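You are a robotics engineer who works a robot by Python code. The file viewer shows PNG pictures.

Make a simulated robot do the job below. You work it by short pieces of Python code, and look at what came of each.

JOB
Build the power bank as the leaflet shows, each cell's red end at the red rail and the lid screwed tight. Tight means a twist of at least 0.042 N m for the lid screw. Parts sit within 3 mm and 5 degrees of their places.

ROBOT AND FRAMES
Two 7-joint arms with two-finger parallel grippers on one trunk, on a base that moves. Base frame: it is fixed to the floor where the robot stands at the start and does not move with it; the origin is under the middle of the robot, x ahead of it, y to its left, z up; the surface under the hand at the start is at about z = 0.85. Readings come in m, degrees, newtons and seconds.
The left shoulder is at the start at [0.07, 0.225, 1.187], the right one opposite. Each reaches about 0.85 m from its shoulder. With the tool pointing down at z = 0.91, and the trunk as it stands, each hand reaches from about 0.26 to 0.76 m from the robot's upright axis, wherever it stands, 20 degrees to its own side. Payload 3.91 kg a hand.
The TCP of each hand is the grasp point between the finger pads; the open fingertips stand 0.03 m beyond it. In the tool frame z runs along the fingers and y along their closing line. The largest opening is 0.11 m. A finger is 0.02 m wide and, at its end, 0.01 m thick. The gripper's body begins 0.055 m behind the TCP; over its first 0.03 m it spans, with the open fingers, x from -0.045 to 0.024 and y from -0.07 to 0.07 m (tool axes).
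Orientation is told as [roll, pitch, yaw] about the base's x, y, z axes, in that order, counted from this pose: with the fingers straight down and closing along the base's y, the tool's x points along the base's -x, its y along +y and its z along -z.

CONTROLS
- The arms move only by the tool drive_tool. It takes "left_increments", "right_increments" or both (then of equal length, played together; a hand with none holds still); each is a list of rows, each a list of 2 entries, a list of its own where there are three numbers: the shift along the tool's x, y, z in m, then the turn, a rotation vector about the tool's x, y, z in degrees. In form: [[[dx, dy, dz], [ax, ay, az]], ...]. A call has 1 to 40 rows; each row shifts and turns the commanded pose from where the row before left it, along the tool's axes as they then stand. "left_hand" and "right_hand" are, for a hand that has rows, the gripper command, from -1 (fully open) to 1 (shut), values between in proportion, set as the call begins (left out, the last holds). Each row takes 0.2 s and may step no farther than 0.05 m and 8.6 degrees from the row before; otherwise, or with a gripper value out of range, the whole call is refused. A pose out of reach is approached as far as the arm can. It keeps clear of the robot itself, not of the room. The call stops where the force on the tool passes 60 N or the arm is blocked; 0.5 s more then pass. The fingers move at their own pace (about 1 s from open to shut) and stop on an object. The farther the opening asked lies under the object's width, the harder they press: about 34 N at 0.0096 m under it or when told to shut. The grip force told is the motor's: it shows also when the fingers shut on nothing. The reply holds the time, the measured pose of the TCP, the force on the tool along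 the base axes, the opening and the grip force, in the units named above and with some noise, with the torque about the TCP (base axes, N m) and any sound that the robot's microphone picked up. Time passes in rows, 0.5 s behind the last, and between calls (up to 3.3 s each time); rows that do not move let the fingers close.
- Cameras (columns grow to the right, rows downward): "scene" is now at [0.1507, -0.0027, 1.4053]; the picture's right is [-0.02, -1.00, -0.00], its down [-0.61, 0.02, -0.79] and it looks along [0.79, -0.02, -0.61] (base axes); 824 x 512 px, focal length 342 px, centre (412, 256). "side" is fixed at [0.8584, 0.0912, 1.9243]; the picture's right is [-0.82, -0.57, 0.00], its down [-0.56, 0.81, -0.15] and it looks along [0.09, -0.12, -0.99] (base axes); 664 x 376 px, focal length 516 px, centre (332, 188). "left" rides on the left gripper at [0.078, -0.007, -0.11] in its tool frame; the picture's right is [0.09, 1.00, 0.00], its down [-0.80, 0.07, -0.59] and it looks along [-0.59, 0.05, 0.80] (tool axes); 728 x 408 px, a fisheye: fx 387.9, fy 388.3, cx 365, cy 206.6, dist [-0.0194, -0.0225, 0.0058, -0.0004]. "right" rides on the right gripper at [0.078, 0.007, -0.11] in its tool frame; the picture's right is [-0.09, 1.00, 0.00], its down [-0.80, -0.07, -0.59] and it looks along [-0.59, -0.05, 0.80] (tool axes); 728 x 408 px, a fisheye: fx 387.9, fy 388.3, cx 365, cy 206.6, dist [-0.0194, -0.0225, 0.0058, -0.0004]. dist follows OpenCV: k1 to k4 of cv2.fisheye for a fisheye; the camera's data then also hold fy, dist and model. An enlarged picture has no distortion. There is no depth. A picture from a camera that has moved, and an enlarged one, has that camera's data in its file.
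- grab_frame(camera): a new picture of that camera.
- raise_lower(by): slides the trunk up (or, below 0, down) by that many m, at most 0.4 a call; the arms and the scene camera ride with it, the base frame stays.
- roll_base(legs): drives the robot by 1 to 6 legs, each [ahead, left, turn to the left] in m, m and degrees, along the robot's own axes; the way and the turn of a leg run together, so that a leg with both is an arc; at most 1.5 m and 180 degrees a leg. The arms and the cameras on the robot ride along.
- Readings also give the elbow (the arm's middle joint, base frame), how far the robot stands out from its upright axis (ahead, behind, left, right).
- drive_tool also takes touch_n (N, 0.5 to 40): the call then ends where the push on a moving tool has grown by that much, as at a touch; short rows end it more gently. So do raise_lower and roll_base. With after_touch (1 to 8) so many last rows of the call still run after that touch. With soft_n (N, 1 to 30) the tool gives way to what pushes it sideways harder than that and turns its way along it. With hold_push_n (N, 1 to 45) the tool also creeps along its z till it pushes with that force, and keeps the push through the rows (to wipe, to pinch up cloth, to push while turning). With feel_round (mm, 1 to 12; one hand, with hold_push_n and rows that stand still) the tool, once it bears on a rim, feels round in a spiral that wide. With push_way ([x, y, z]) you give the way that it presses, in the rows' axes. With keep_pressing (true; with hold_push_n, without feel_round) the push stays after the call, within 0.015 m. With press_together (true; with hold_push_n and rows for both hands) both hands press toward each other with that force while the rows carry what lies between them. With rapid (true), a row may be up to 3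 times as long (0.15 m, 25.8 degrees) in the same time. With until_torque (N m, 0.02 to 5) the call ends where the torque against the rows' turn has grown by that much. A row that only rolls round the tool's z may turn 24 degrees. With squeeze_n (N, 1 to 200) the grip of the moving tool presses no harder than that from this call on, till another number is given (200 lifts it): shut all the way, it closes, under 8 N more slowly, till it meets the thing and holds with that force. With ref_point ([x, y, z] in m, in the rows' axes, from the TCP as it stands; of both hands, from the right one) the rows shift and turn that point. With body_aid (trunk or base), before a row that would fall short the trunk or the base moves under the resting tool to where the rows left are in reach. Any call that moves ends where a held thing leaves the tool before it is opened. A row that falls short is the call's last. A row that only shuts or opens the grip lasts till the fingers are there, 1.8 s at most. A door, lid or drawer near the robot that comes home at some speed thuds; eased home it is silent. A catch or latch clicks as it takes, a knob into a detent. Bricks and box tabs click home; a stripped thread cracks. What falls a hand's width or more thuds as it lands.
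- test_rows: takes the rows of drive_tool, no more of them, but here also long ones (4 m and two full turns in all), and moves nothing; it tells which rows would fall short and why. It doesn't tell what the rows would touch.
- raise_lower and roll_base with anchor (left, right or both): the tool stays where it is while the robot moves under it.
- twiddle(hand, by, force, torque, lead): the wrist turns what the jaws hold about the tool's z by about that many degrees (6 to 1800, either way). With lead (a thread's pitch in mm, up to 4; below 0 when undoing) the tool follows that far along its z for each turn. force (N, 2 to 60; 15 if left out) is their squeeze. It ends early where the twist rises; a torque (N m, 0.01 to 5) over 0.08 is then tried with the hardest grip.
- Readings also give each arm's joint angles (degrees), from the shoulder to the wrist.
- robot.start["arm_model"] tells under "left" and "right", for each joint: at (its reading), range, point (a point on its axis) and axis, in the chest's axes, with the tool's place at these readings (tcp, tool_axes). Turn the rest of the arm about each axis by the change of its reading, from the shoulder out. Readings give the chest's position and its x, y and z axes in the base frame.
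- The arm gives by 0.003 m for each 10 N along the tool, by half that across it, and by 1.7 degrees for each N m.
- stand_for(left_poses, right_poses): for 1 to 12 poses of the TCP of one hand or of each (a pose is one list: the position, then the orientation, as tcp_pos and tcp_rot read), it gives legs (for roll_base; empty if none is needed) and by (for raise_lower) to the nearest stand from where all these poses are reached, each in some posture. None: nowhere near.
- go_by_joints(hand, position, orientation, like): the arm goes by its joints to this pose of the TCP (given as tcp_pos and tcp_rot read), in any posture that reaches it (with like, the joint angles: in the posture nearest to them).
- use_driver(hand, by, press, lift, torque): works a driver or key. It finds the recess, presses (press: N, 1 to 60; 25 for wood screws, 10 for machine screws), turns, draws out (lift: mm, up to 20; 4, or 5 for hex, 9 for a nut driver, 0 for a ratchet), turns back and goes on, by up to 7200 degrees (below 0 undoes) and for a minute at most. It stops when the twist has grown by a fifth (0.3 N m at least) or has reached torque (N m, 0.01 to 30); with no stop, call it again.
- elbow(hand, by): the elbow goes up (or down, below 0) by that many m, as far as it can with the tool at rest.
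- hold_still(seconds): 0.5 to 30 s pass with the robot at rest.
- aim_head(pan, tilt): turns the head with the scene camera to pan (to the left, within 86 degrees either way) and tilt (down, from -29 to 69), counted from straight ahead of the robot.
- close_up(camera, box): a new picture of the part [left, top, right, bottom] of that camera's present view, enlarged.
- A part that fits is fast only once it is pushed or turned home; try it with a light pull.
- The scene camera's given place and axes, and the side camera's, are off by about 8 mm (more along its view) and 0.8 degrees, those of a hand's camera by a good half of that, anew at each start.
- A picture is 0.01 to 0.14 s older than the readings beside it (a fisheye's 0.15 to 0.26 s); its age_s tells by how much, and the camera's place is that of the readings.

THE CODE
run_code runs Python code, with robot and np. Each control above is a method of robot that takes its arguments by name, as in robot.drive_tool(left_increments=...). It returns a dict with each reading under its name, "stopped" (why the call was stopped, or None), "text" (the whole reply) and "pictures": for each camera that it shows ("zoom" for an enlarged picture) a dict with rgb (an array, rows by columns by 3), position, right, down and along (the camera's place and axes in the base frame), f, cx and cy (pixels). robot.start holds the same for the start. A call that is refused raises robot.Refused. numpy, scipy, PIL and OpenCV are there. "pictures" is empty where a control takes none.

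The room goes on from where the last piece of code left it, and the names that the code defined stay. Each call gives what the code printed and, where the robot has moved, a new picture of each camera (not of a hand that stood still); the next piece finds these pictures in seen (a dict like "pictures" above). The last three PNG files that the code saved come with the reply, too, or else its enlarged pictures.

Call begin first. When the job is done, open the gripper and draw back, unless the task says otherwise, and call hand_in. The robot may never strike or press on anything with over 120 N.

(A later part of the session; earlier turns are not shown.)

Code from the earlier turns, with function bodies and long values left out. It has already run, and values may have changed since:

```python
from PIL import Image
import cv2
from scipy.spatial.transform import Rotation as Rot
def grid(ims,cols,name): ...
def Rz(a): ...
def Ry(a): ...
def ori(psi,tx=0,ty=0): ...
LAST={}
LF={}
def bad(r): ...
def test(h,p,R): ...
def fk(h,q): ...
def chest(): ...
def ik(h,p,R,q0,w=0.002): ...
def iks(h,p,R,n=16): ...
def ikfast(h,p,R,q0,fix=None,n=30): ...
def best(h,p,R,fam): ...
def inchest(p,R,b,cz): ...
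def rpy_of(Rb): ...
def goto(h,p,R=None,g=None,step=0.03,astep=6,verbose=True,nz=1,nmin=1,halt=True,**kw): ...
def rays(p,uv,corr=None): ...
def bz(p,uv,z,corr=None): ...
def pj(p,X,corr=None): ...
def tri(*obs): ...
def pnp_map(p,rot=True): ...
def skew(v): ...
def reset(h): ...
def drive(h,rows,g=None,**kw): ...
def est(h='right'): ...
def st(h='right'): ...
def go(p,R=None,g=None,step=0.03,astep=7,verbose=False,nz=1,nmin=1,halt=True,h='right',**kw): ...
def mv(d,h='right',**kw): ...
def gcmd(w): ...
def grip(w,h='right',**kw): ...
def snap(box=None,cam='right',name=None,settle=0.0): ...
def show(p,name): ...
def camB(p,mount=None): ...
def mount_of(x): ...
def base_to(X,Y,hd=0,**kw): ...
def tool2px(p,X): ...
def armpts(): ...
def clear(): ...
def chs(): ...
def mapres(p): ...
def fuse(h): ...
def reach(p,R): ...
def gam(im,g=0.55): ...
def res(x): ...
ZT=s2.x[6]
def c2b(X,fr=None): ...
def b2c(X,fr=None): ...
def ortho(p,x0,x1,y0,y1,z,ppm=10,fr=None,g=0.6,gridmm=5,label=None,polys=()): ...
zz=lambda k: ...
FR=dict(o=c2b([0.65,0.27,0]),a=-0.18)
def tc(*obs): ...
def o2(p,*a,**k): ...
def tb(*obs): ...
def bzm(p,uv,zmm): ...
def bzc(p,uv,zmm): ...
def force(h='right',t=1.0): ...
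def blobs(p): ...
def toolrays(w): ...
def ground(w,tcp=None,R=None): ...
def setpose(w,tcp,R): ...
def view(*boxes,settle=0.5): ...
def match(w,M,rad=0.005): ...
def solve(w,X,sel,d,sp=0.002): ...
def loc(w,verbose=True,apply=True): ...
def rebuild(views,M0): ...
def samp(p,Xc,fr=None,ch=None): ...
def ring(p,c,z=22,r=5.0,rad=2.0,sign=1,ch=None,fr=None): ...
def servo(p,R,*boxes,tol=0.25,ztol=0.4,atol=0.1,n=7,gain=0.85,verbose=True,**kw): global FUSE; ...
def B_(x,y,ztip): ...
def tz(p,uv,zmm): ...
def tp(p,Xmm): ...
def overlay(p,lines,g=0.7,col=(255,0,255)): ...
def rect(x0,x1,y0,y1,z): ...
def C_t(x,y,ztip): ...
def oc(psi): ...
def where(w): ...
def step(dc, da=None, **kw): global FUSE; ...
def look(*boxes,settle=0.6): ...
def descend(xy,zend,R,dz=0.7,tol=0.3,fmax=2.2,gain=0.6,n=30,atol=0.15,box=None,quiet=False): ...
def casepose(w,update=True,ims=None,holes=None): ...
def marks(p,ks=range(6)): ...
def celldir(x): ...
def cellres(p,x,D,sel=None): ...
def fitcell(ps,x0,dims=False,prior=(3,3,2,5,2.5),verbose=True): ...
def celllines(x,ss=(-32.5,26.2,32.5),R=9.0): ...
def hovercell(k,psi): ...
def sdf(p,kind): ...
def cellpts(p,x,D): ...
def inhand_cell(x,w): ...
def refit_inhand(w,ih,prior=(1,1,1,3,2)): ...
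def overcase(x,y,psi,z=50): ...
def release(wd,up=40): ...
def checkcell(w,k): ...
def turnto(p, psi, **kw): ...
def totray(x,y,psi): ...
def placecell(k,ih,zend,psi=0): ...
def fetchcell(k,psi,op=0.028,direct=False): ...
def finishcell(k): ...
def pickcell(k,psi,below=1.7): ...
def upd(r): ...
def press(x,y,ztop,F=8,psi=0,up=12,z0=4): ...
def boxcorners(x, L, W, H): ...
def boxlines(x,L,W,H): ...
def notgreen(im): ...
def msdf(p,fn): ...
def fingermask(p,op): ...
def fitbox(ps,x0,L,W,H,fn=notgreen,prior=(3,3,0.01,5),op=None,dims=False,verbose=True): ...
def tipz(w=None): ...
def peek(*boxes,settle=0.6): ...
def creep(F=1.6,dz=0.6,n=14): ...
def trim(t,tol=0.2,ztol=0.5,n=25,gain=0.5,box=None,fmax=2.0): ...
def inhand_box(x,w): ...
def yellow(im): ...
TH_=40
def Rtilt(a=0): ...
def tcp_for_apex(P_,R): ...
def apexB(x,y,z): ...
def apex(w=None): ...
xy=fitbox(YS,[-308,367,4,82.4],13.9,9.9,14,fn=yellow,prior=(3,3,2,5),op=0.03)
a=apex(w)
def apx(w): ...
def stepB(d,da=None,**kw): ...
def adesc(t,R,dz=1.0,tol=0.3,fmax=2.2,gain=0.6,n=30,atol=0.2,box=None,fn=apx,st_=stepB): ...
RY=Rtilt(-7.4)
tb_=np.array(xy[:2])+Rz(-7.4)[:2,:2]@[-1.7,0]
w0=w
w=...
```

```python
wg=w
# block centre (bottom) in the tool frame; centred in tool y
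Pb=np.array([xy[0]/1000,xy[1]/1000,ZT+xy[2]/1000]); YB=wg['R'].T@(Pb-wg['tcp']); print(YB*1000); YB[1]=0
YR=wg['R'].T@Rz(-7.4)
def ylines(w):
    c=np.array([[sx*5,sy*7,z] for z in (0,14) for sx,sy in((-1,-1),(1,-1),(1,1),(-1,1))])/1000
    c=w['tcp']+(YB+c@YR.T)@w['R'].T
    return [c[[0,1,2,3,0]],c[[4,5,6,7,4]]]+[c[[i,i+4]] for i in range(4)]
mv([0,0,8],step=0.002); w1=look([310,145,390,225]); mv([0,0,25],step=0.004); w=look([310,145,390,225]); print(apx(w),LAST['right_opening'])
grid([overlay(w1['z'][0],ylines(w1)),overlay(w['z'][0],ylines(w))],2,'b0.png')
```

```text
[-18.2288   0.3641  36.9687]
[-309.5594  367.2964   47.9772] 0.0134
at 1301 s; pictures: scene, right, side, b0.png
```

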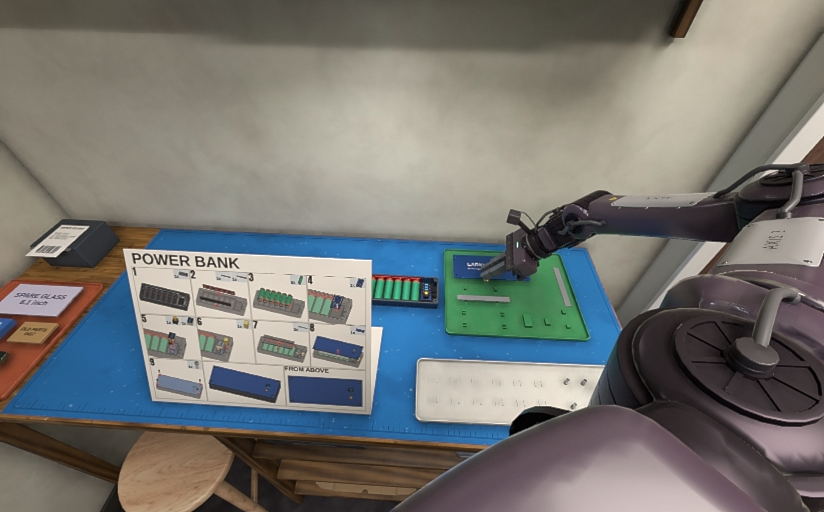

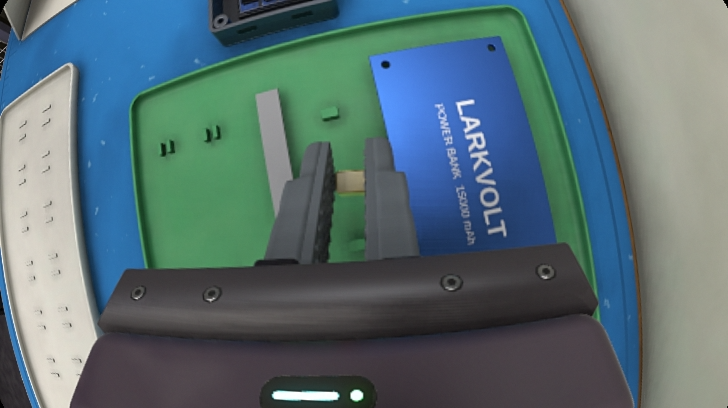

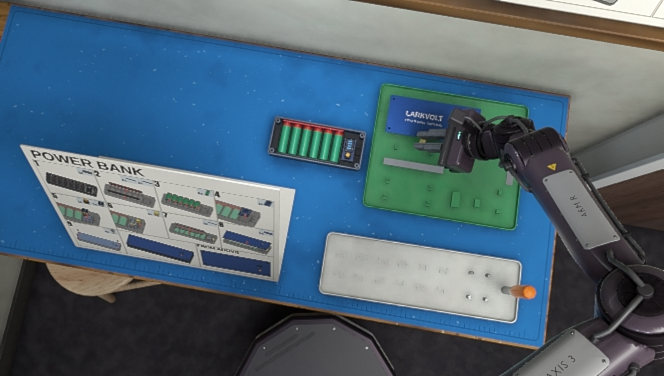

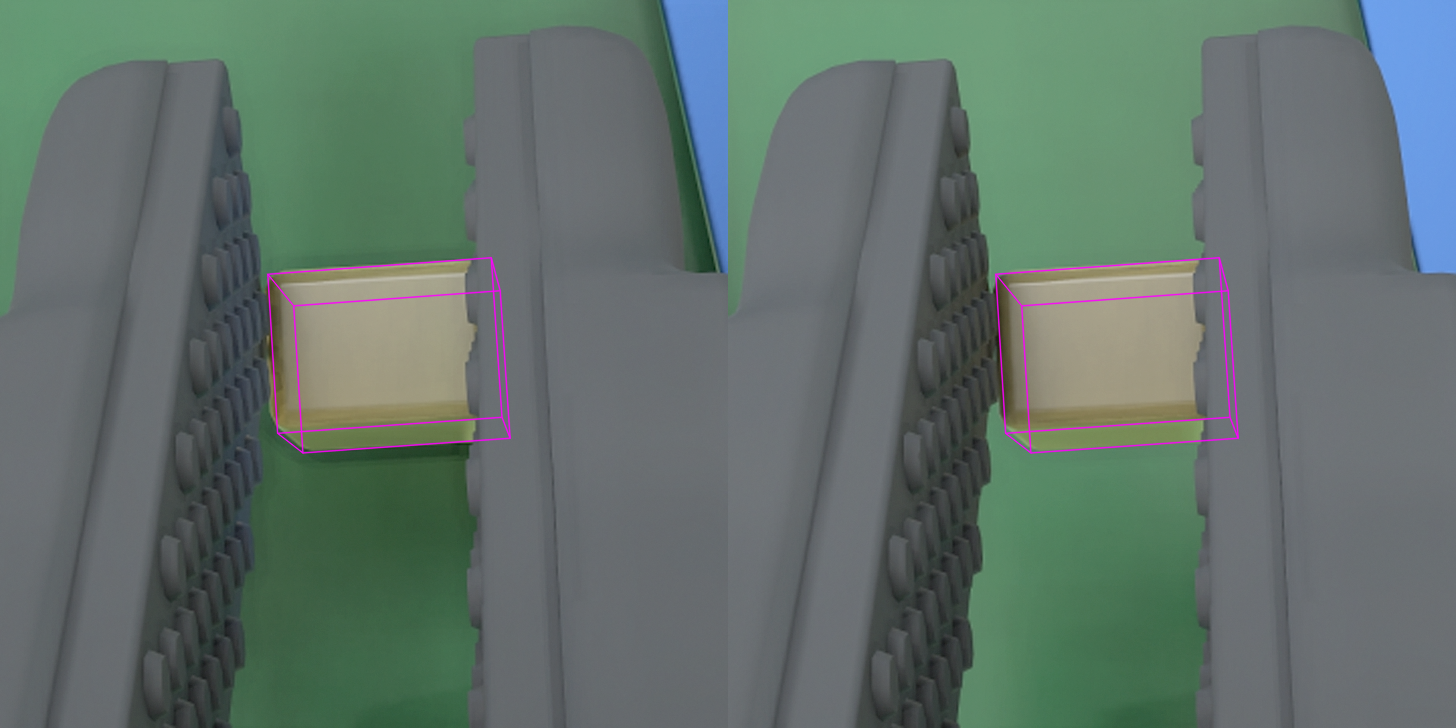

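```python
RP=Rz(FR['a'])@Ry(TH_)@ori(270)
# orientation that makes the block's axes agree with the case's
RP=Rz(FR['a'])@YR.T
def ybc(w): return b2c(w['tcp']+w['R']@YB)
tp_=c2b([88.05,0.3,37]); print(tp_, np.round(np.degrees(Rot.from_matrix(RP@Rtilt(FR['a']).T).as_rotvec()),2))
go(np.array(tp_)-RP@YB,RP,step=0.015,astep=2,verbose=True)
w=look([290,130,450,290]); print(w['n'],ybc(w))
pk=[c2b(np.array([[82.85,-7.0,4.7],[93.25,-7.0,4.7],[93.25,7.7,4.7],[82.85,7.7,4.7],[82.85,-7.0,4.7]]))]
Image.fromarray(overlay(w['z'][0],ylines(w)+[(pk[0],(0,255,0))])).save('b1.png')
```

```text
[-0.4311  0.3361  0.8897] [-0.03 -0.01  0.14]
R p [-421.4  336.1  929.8] rd [-0.9 -1.2 -0.4] rot [-39.99  -0.02 -89.97] F [-0.3 -0.4  0.7] open 13.4 grip 13.4 q [  80   82 -115   85  -23   28 -126]
40 [87.225   0.2161 36.329 ]
at 1304 s; pictures: scene, right, side, b1.png
```

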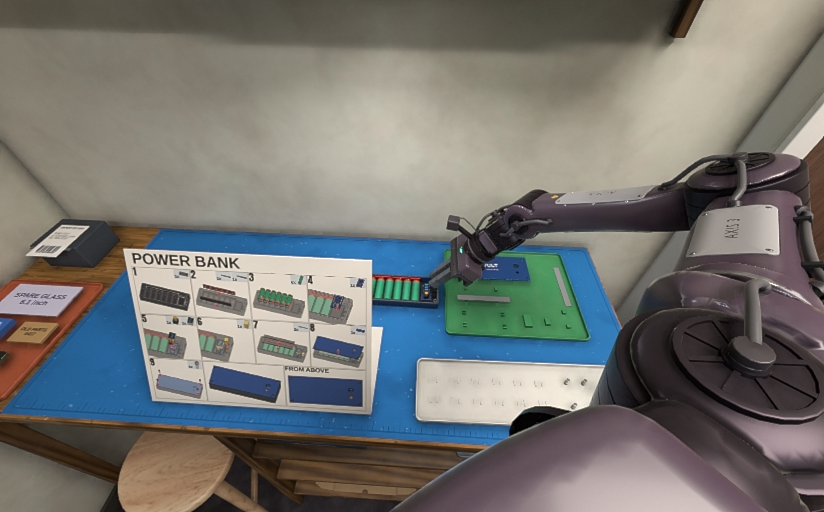

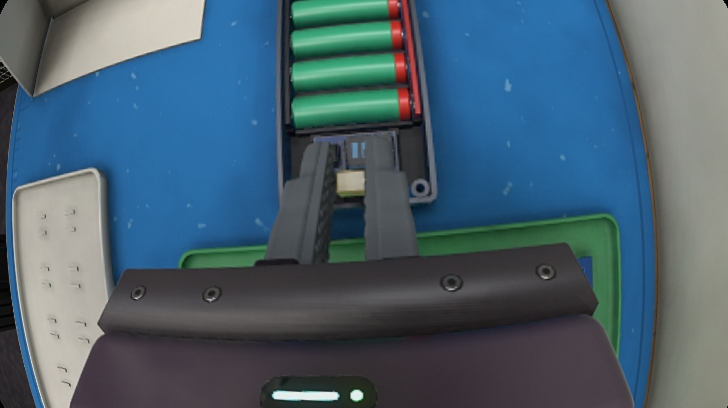

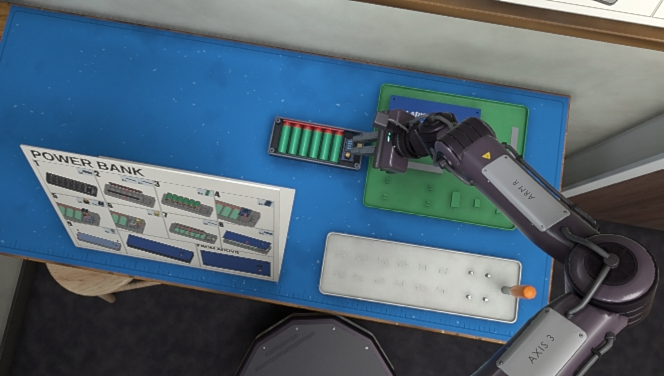

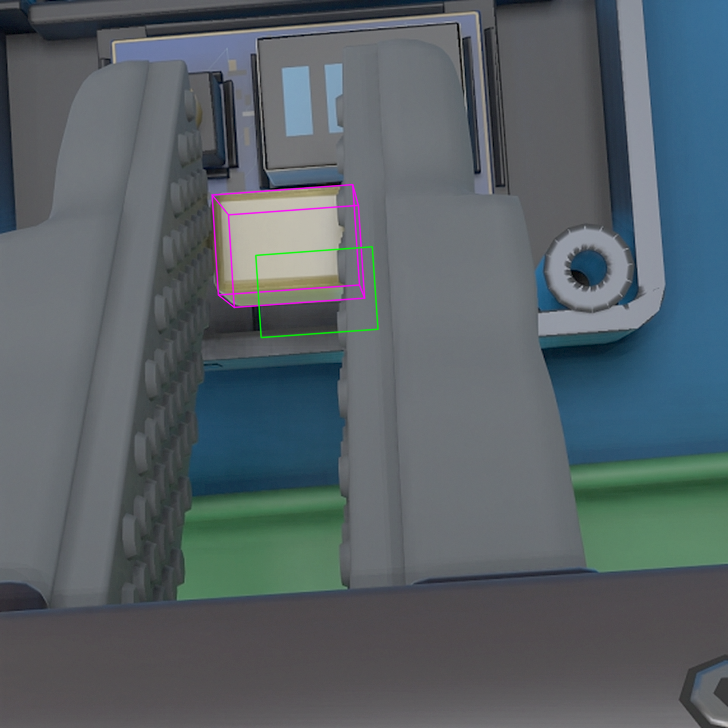

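```python
go(np.array(c2b([87.2,0.3,26]))-RP@YB,RP,step=0.003)
w=adesc([87.3,0.3,8.0],RP,dz=2.5,tol=0.6,fn=ybc,st_=step,box=[290,130,450,290])
Image.fromarray(overlay(w['z'][0],ylines(w)+[(pk[0],(0,255,0))])).save('b0.png')
```

```text
[87.03  0.39 27.35] [-0.06  0.04  0.1 ] [ 0.1 -0.  -0.2] 39
   [87.8   0.51 24.36] [-0.08  0.05  0.1 ] [-0.1 -0.  -0.3] 37
   [86.72 -0.43 21.37] [-0.09  0.05  0.1 ] [0.1 0.2 0.2] 38
   [87.58 -0.13 21.32] [-0.08  0.05  0.11] [-0.7 -0.   1.6] 38
   [87.26  0.03 18.66] [-0.08  0.04  0.1 ] [-0.8 -0.1  0.9] 36
   [87.01  0.48 17.13] [-0.08  0.05  0.1 ] [-0.5  0.1  0.4] 37
   [87.83  0.65 15.08] [-0.07  0.04  0.1 ] [-0.4 -0.  -1. ] 37
   [86.74 -0.32 12.1 ] [-0.08  0.04  0.11] [-0.3  0.8 -0.4] 37
   [87.62 -0.06 12.05] [-0.08  0.05  0.11] [-0.1  0.4 -0.2] 37
   [87.63  0.07  8.96] [-0.06  0.06  0.1 ] [-0.2 -0.1  0. ] 37
   [87.6   1.26  8.16] [-0.1   0.08  0.12] [ 0.7 -0.3  0. ] 37
   [87.55  0.13  7.93] [-0.09  0.16  0.14] [2.3 1.4 0.5] 38
at 1318 s; pictures: scene, right, side, b0.png
```

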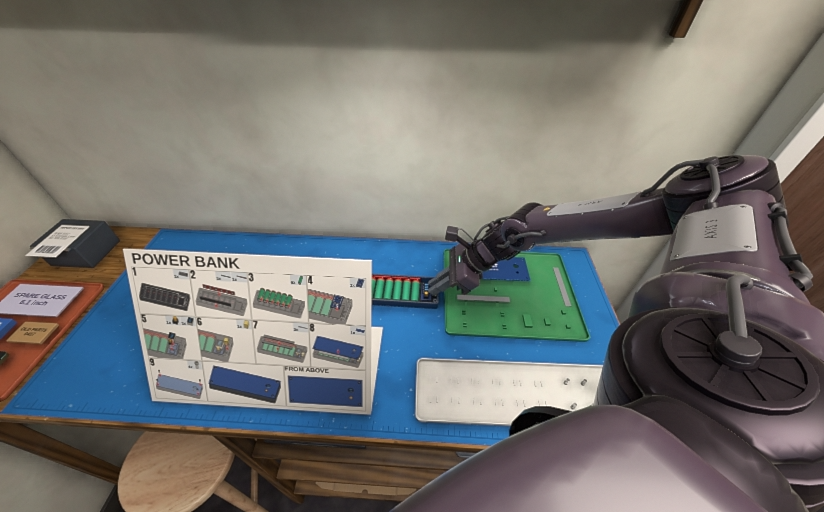

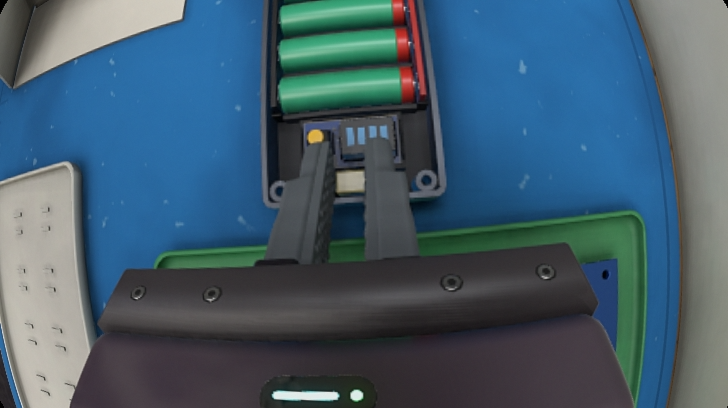

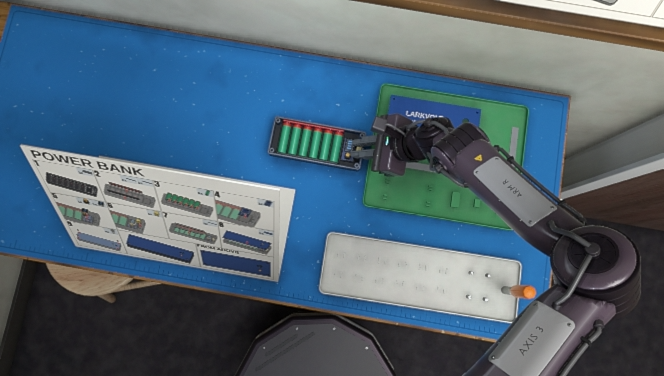

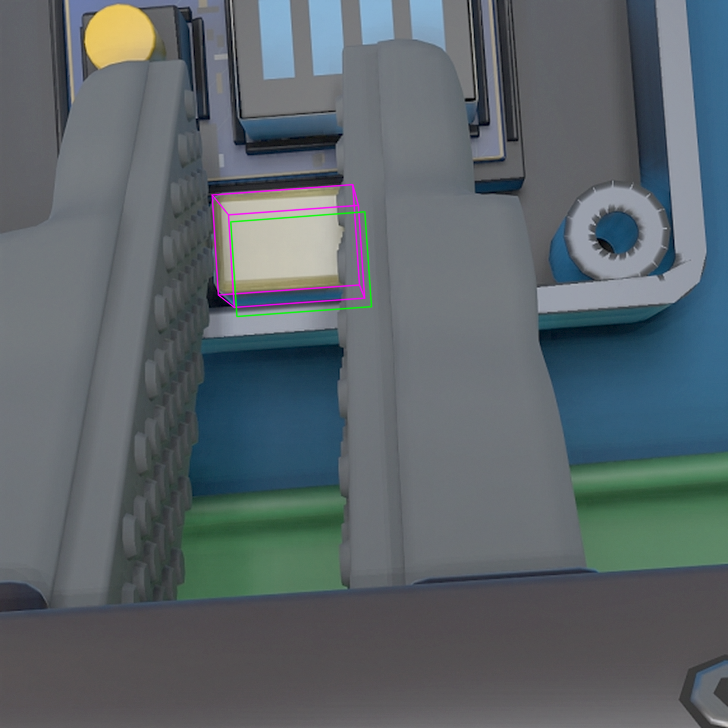

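```python
step([0.5,0.1,0.3])
w=adesc([88.1,0.3,3.4],RP,dz=0.8,tol=0.35,fn=ybc,st_=step,box=[290,130,450,290],n=25)
Image.fromarray(overlay(w['z'][0],ylines(w)+[(pk[0],(0,255,0))])).save('b1.png')
```

```text
[87.54  0.07  8.02] [-0.06  0.12  0.09] [1.2 0.2 0.6] 37
   [87.77  0.43  7.94] [-0.06 -0.41  0.  ] [-2.8  1.1  0.5] 37
   [88.42  0.51  8.19] [-0.06 -0.15 -0.03] [-2.4 -0.1 -0.7] 37
   [88.43  0.61  7.56] [-0.07 -0.08  0.  ] [-2.2  0.   1.1] 37
   [88.45  0.32  6.58] [-0.19 -0.12  0.04] [-2.5  1.4  2.5] 37
at 1324 s; pictures: scene, side, b1.png
```

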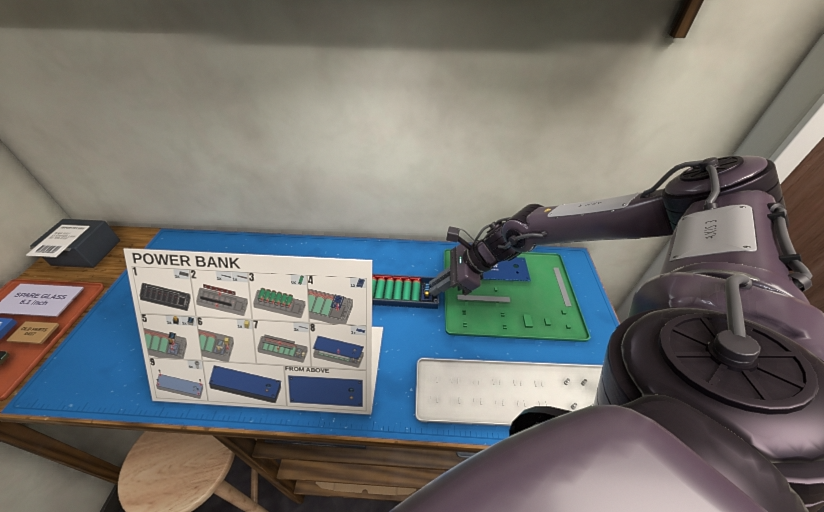

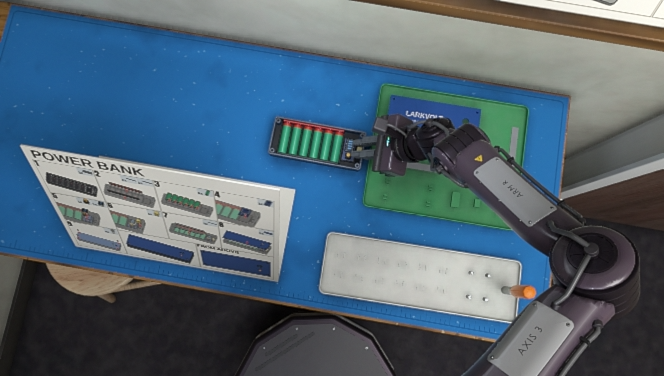

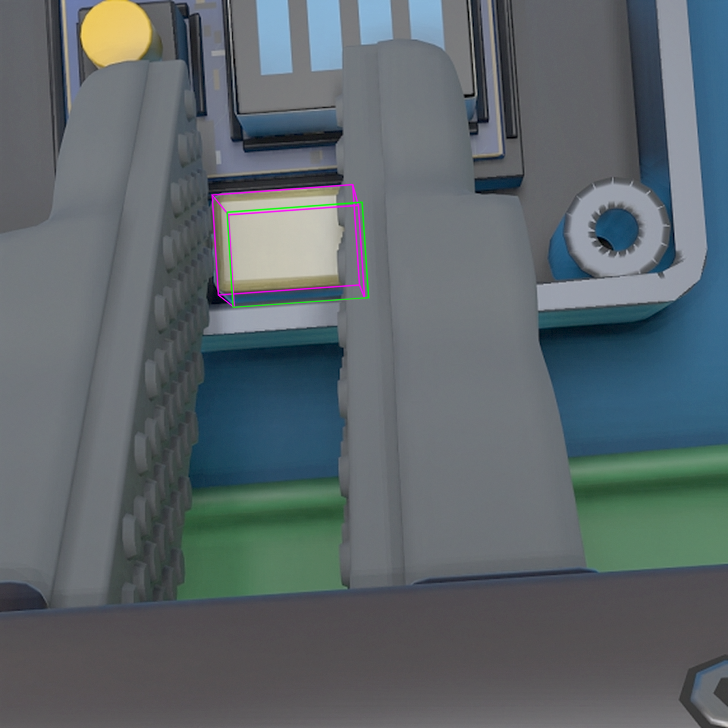

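```python
step([-0.45,0.1,0.0])
for i in range(10):
    w=look([290,130,450,290],settle=1.0); c=ybc(w); F=w['F']; print(np.round(c,2),np.round(F,1),w['n'])
    if F[2]>3.5 or c[2]<3.2: break
    d=np.array([0.,0,0])
    if abs(F[0])>1.3: d[0]=0.3*np.sign(F[0])
    if abs(F[1])>1.5: d[1]=0.3*np.sign(F[1])
    if not d.any(): d[2]=-0.7
    step(d)
Image.fromarray(overlay(w['z'][0],ylines(w)+[(pk[0],(0,255,0))])).save('b0.png')
```

```text
[88.52  0.35  6.51] [-2.4  0.6  2.6] 39
[88.52  0.28  6.37] [-0.8  0.8  2.8] 37
[88.55  0.28  6.39] [-0.4 -0.1  3.1] 37
[88.56  0.01  5.64] [-0.6  1.1  3.5] 37
[88.57 -0.01  5.63] [-0.7  0.4  3.6] 37
at 1332 s; pictures: scene, side, b0.png
```

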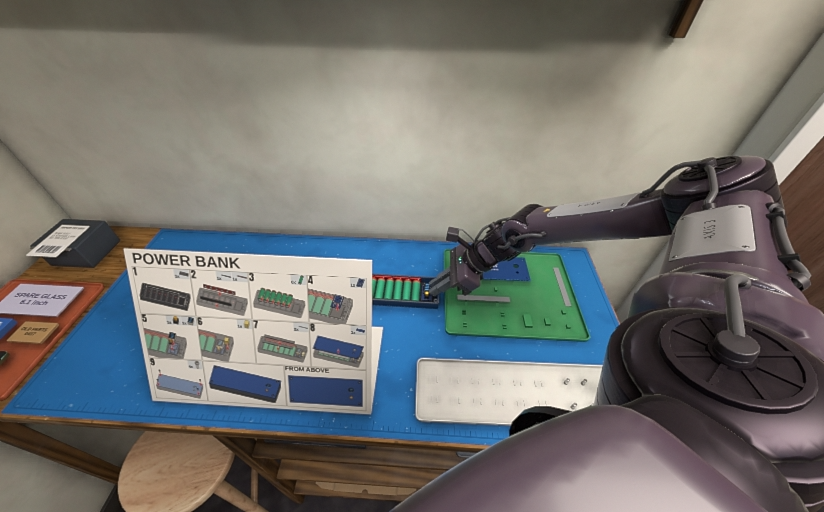

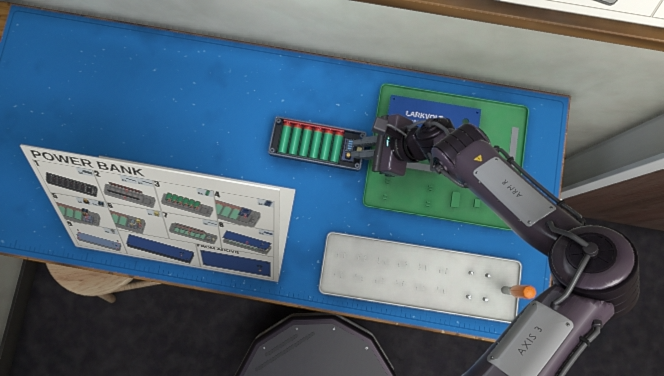

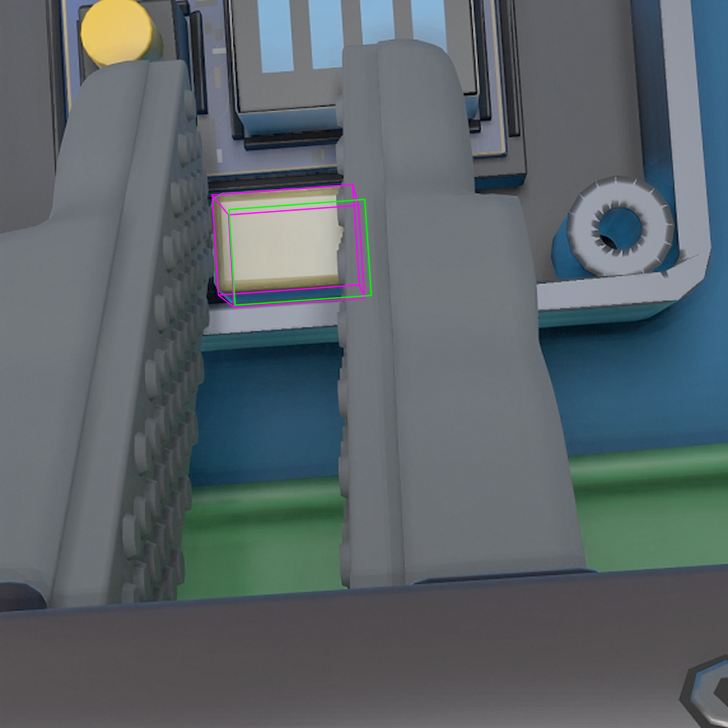

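```python
for i in range(10):
    d=np.array([0.,0,-0.6])
    if abs(F[0])>1.3: d[0]=0.3*np.sign(F[0])
    if abs(F[1])>1.5: d[1]=0.3*np.sign(F[1])
    step(d)
    w=look([290,130,450,290],settle=1.0); c=ybc(w); F=w['F']; print(np.round(c,2),np.round(F,1),w['n'])
    if F[2]>6.5 or c[2]<3.0: break
z2=snap([310,145,390,225]); w['z'].append(z2); setpose(w,w['tcp'],w['R'])
grid([overlay(w['z'][0],ylines(w)+[(pk[0],(0,255,0))]),overlay(w['z'][1],ylines(w))],2,'b1.png')
```

```text
[88.63  0.05  5.35] [-1.6 -0.   5.2] 38
[88.63  0.04  5.06] [-0.7 -0.4  4.6] 37
[88.63  0.05  4.93] [-0.3 -0.1  5.2] 38
[88.61  0.12  4.3 ] [ 0.8 -0.6  6.2] 37
[88.6   0.11  4.29] [-0.1 -1.4  6.7] 37
at 1339 s; pictures: scene, side, b1.png
```

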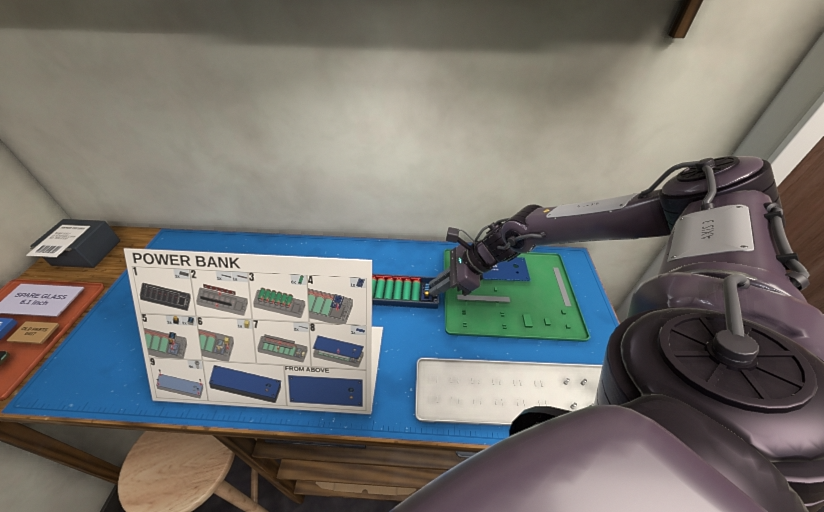

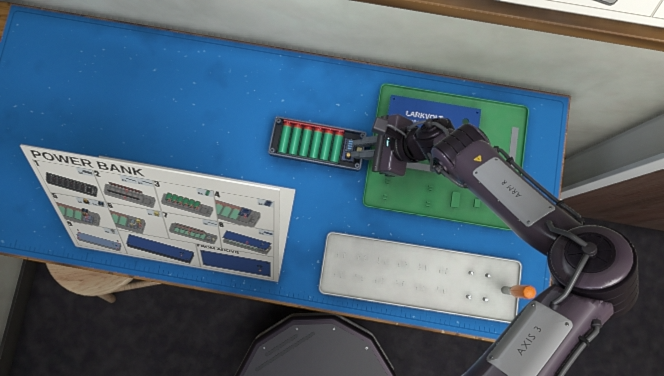

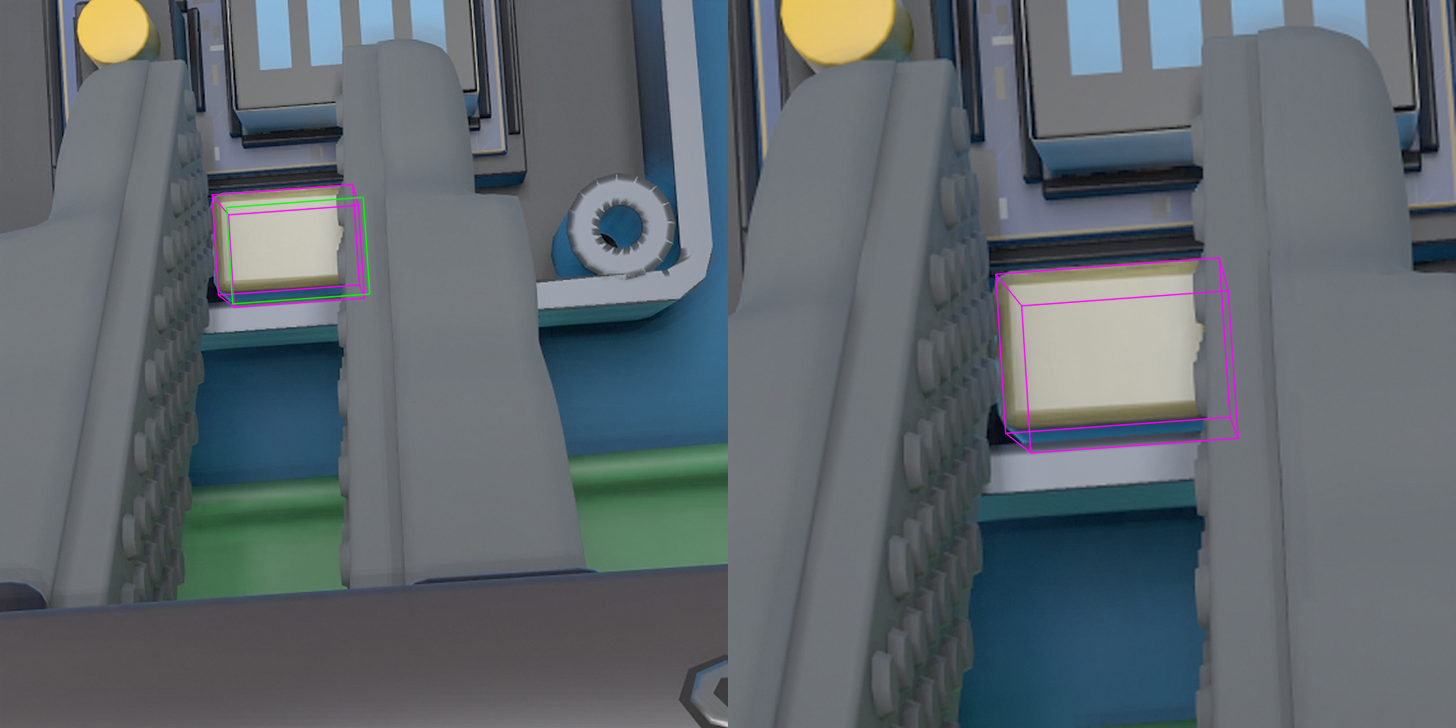

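```python
for i in range(10):
    d=np.array([0.,0,-0.6])
    if abs(F[0])>1.3: d[0]=0.3*np.sign(F[0])
    if abs(F[1])>1.5: d[1]=0.3*np.sign(F[1])
    step(d)
    w=look([290,130,450,290],[310,145,390,225],settle=1.0); c=ybc(w); F0=F; F=w['F']; print(np.round(c,2),np.round(F,1),w['n'])
    if F[2]>10.5 or c[2]<2.7 or F[2]<F0[2]-2.5: break
grid([overlay(w['z'][0],ylines(w)+[(pk[0],(0,255,0))]),overlay(w['z'][1],ylines(w))],2,'b0.png')
```

```text
[88.63  0.23  2.77] [ 0.  -0.2  4.5] 38
   >> heard: snap
[88.62  0.21  1.96] [ 0.1 -0.5  6. ] 36
at 1342 s; pictures: scene, side, b0.png
```

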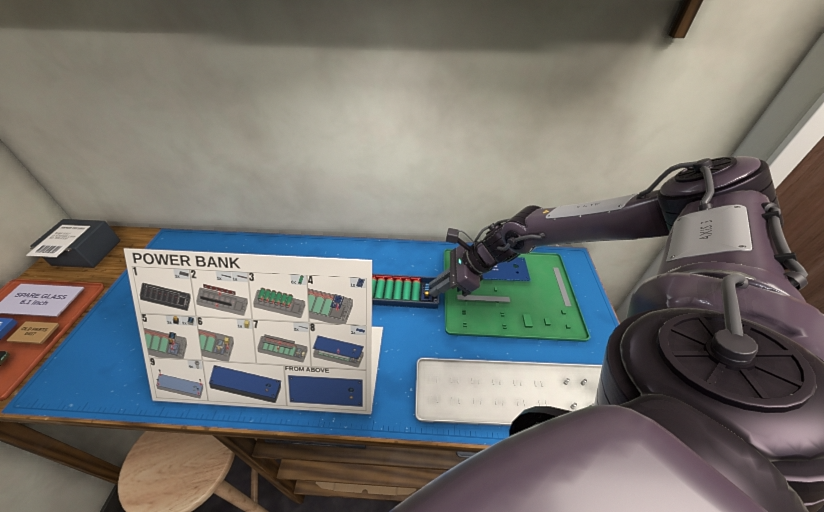

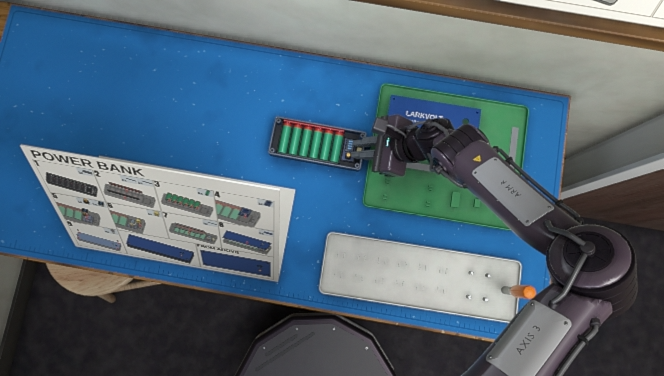

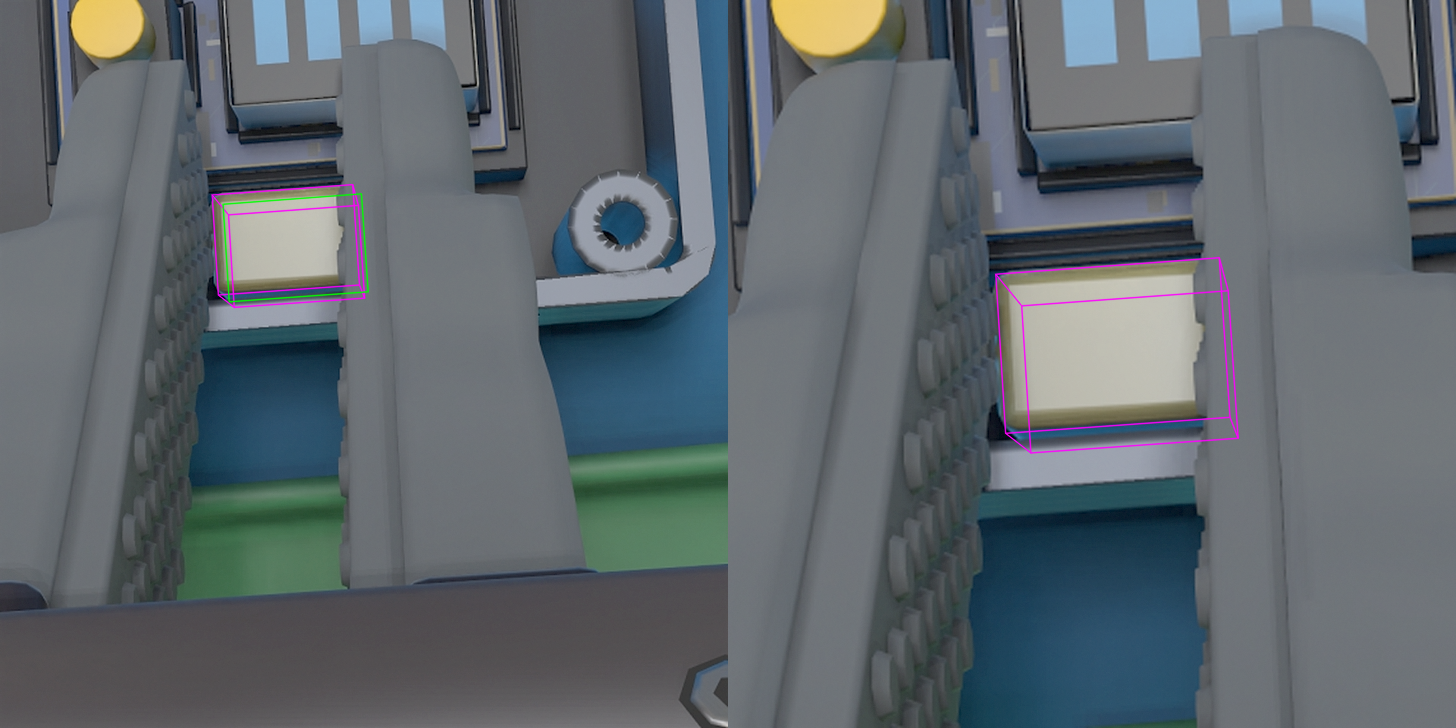

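```python
step([0,0,1.3]); print(force(t=0.8))
grip(0.019); print(LAST['right_opening'],force(t=0.8))
mv([0,0,6],step=0.002); print(force(t=0.6)); mv([0,0,40],step=0.006)
w=look([290,130,450,290]); print(ybc(w))
show(w['z'][0],'b1.png')
print(LF.keys())
```

```text
[1.7276 0.6288 3.8   ]
0.0191 [0.3564 0.0545 2.9   ]
[-1.1477 -0.5682 -0.1   ]
[87.0123  0.0126 47.0039]
dict_keys(['7', '7w', '8', '8w', 'top', '6', '5'])
at 1350 s; pictures: scene, right, side, b1.png
```

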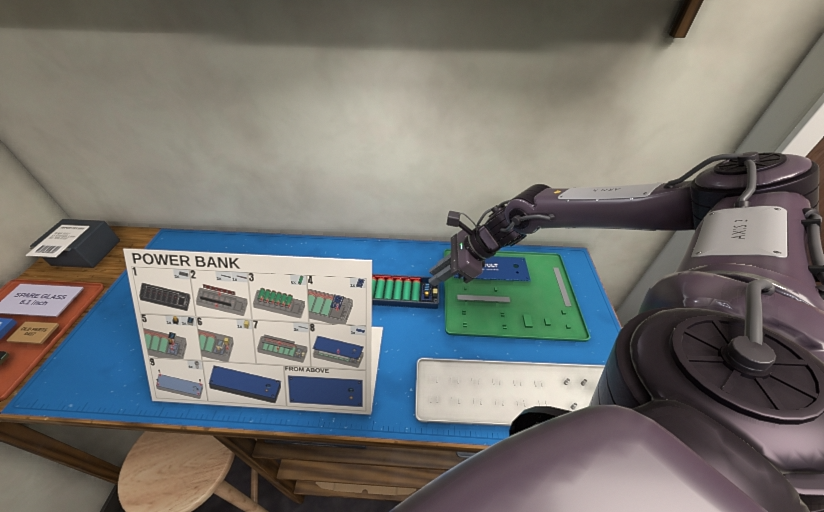

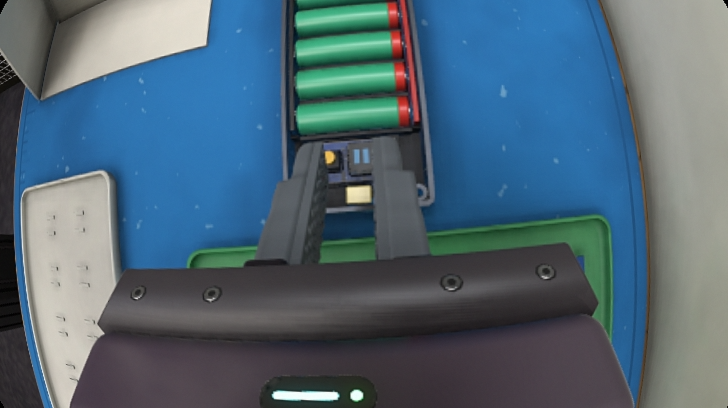

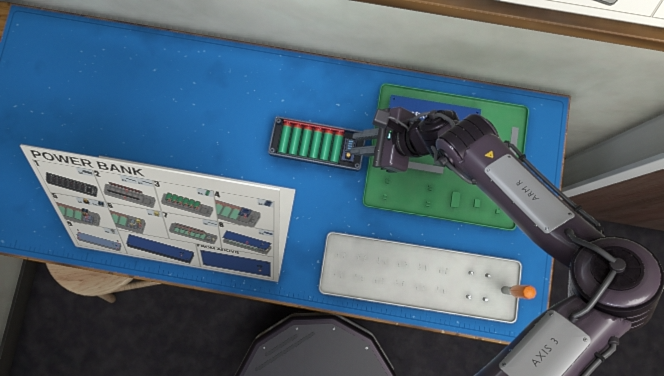

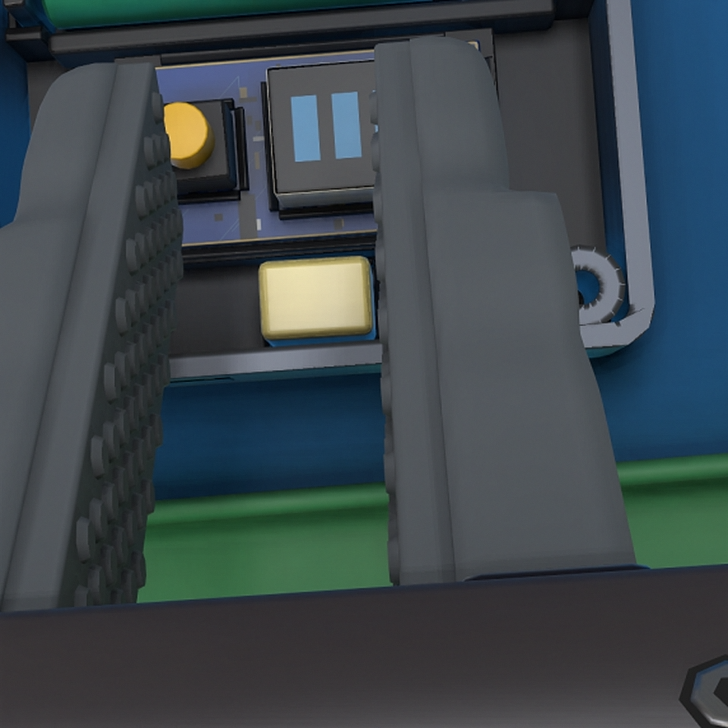

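```python
for k in LF: print(k,type(LF[k]), LF[k]['rgb'].shape, LF[k]['f'])
grid([gam(LF['7']['rgb'][::-1,::-1],0.8),gam(LF['7w']['rgb'][::-1,::-1],0.8)],2,'b0.png')
grid([gam(LF['8']['rgb'][::-1,::-1],0.8),gam(LF['8w']['rgb'][::-1,::-1],0.8)],2,'b1.png')
```

```text
7 <class 'dict'> (728, 728, 3) 2260.0
7w <class 'dict'> (728, 728, 3) 1600.7
8 <class 'dict'> (728, 728, 3) 2269.5
8w <class 'dict'> (728, 728, 3) 1654.3
top <class 'dict'> (728, 728, 3) 1546.0
6 <class 'dict'> (728, 728, 3) 2282.1
5 <class 'dict'> (728, 728, 3) 2226.0
at 1350 s; pictures: b0.png, b1.png
```

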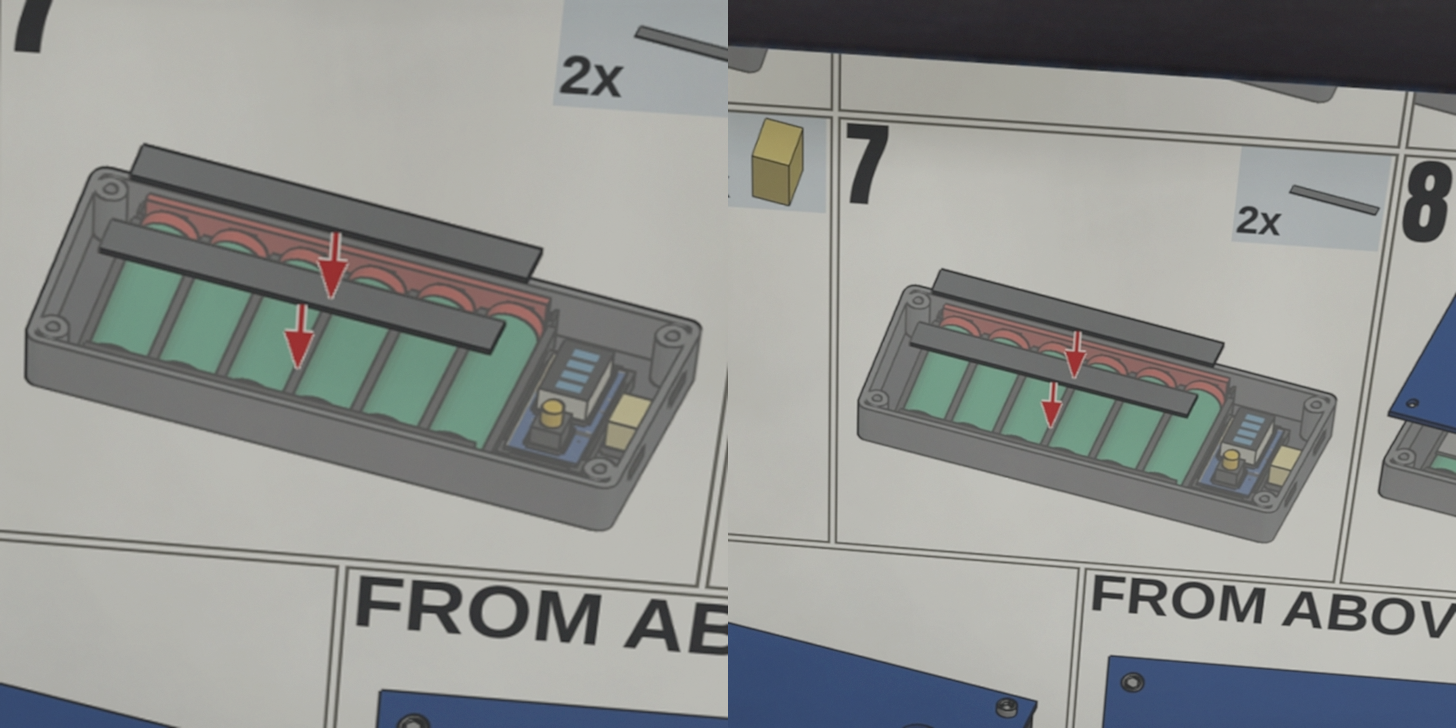

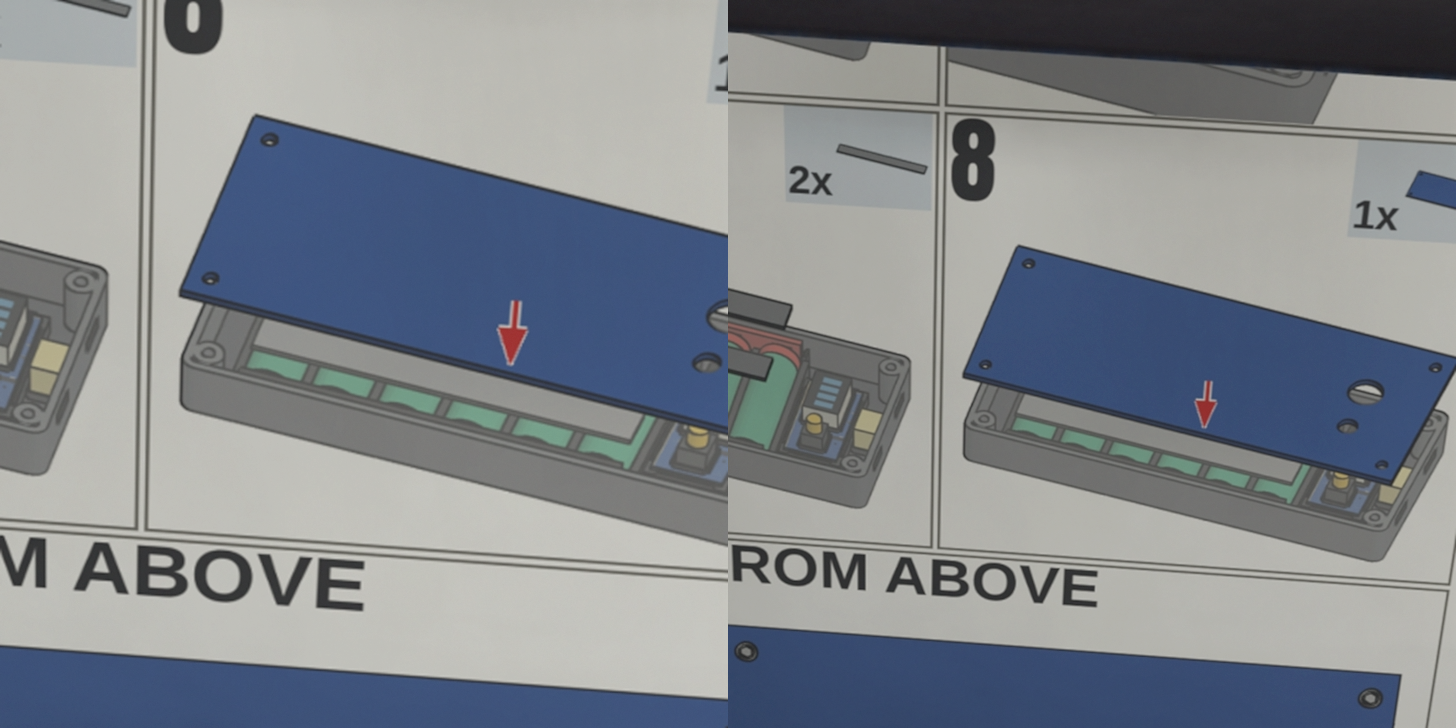

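```python
I7=np.ascontiguousarray(LF['7']['rgb'][::-1,::-1]); I8w=np.ascontiguousarray(LF['8w']['rgb'][::-1,::-1]); I8=np.ascontiguousarray(LF['8']['rgb'][::-1,::-1])
def crops(I,pts,r=20,s=8):
    o=[]
    for (u,v) in pts:
        M=np.array([[s,0,-s*(u-r)+ (s-1)/2],[0,s,-s*(v-r)+(s-1)/2]],float)
        im=cv2.warpAffine(gam(I,0.7),M,(2*r*s,2*r*s),flags=cv2.INTER_CUBIC)
        cv2.drawMarker(im,(r*s,r*s),(255,0,255),cv2.MARKER_CROSS,10,1); cv2.putText(im,f'{u},{v}',(4,14),0,0.5,(255,255,0),1); o.append(im)
    return o
p7=[(110,188),(52,326),(599,468),(672,336),(143,145),(130,175),(530,278),(542,248),(112,219),(99,248),(491,348),(504,319),(331,298),(298,368),(552,407),(336,233)]
grid(crops(I7,p7),4,'b0.png')
p8=[(256,419),(646,517),(719,424),(301,263),(257,364),(654,464),(707,367),(287,413),(568,481),(590,452),(477,427),(620,426)]
grid(crops(I8w,p8),4,'b1.png')
```

```text
at 1350 s; pictures: b0.png, b1.png
```

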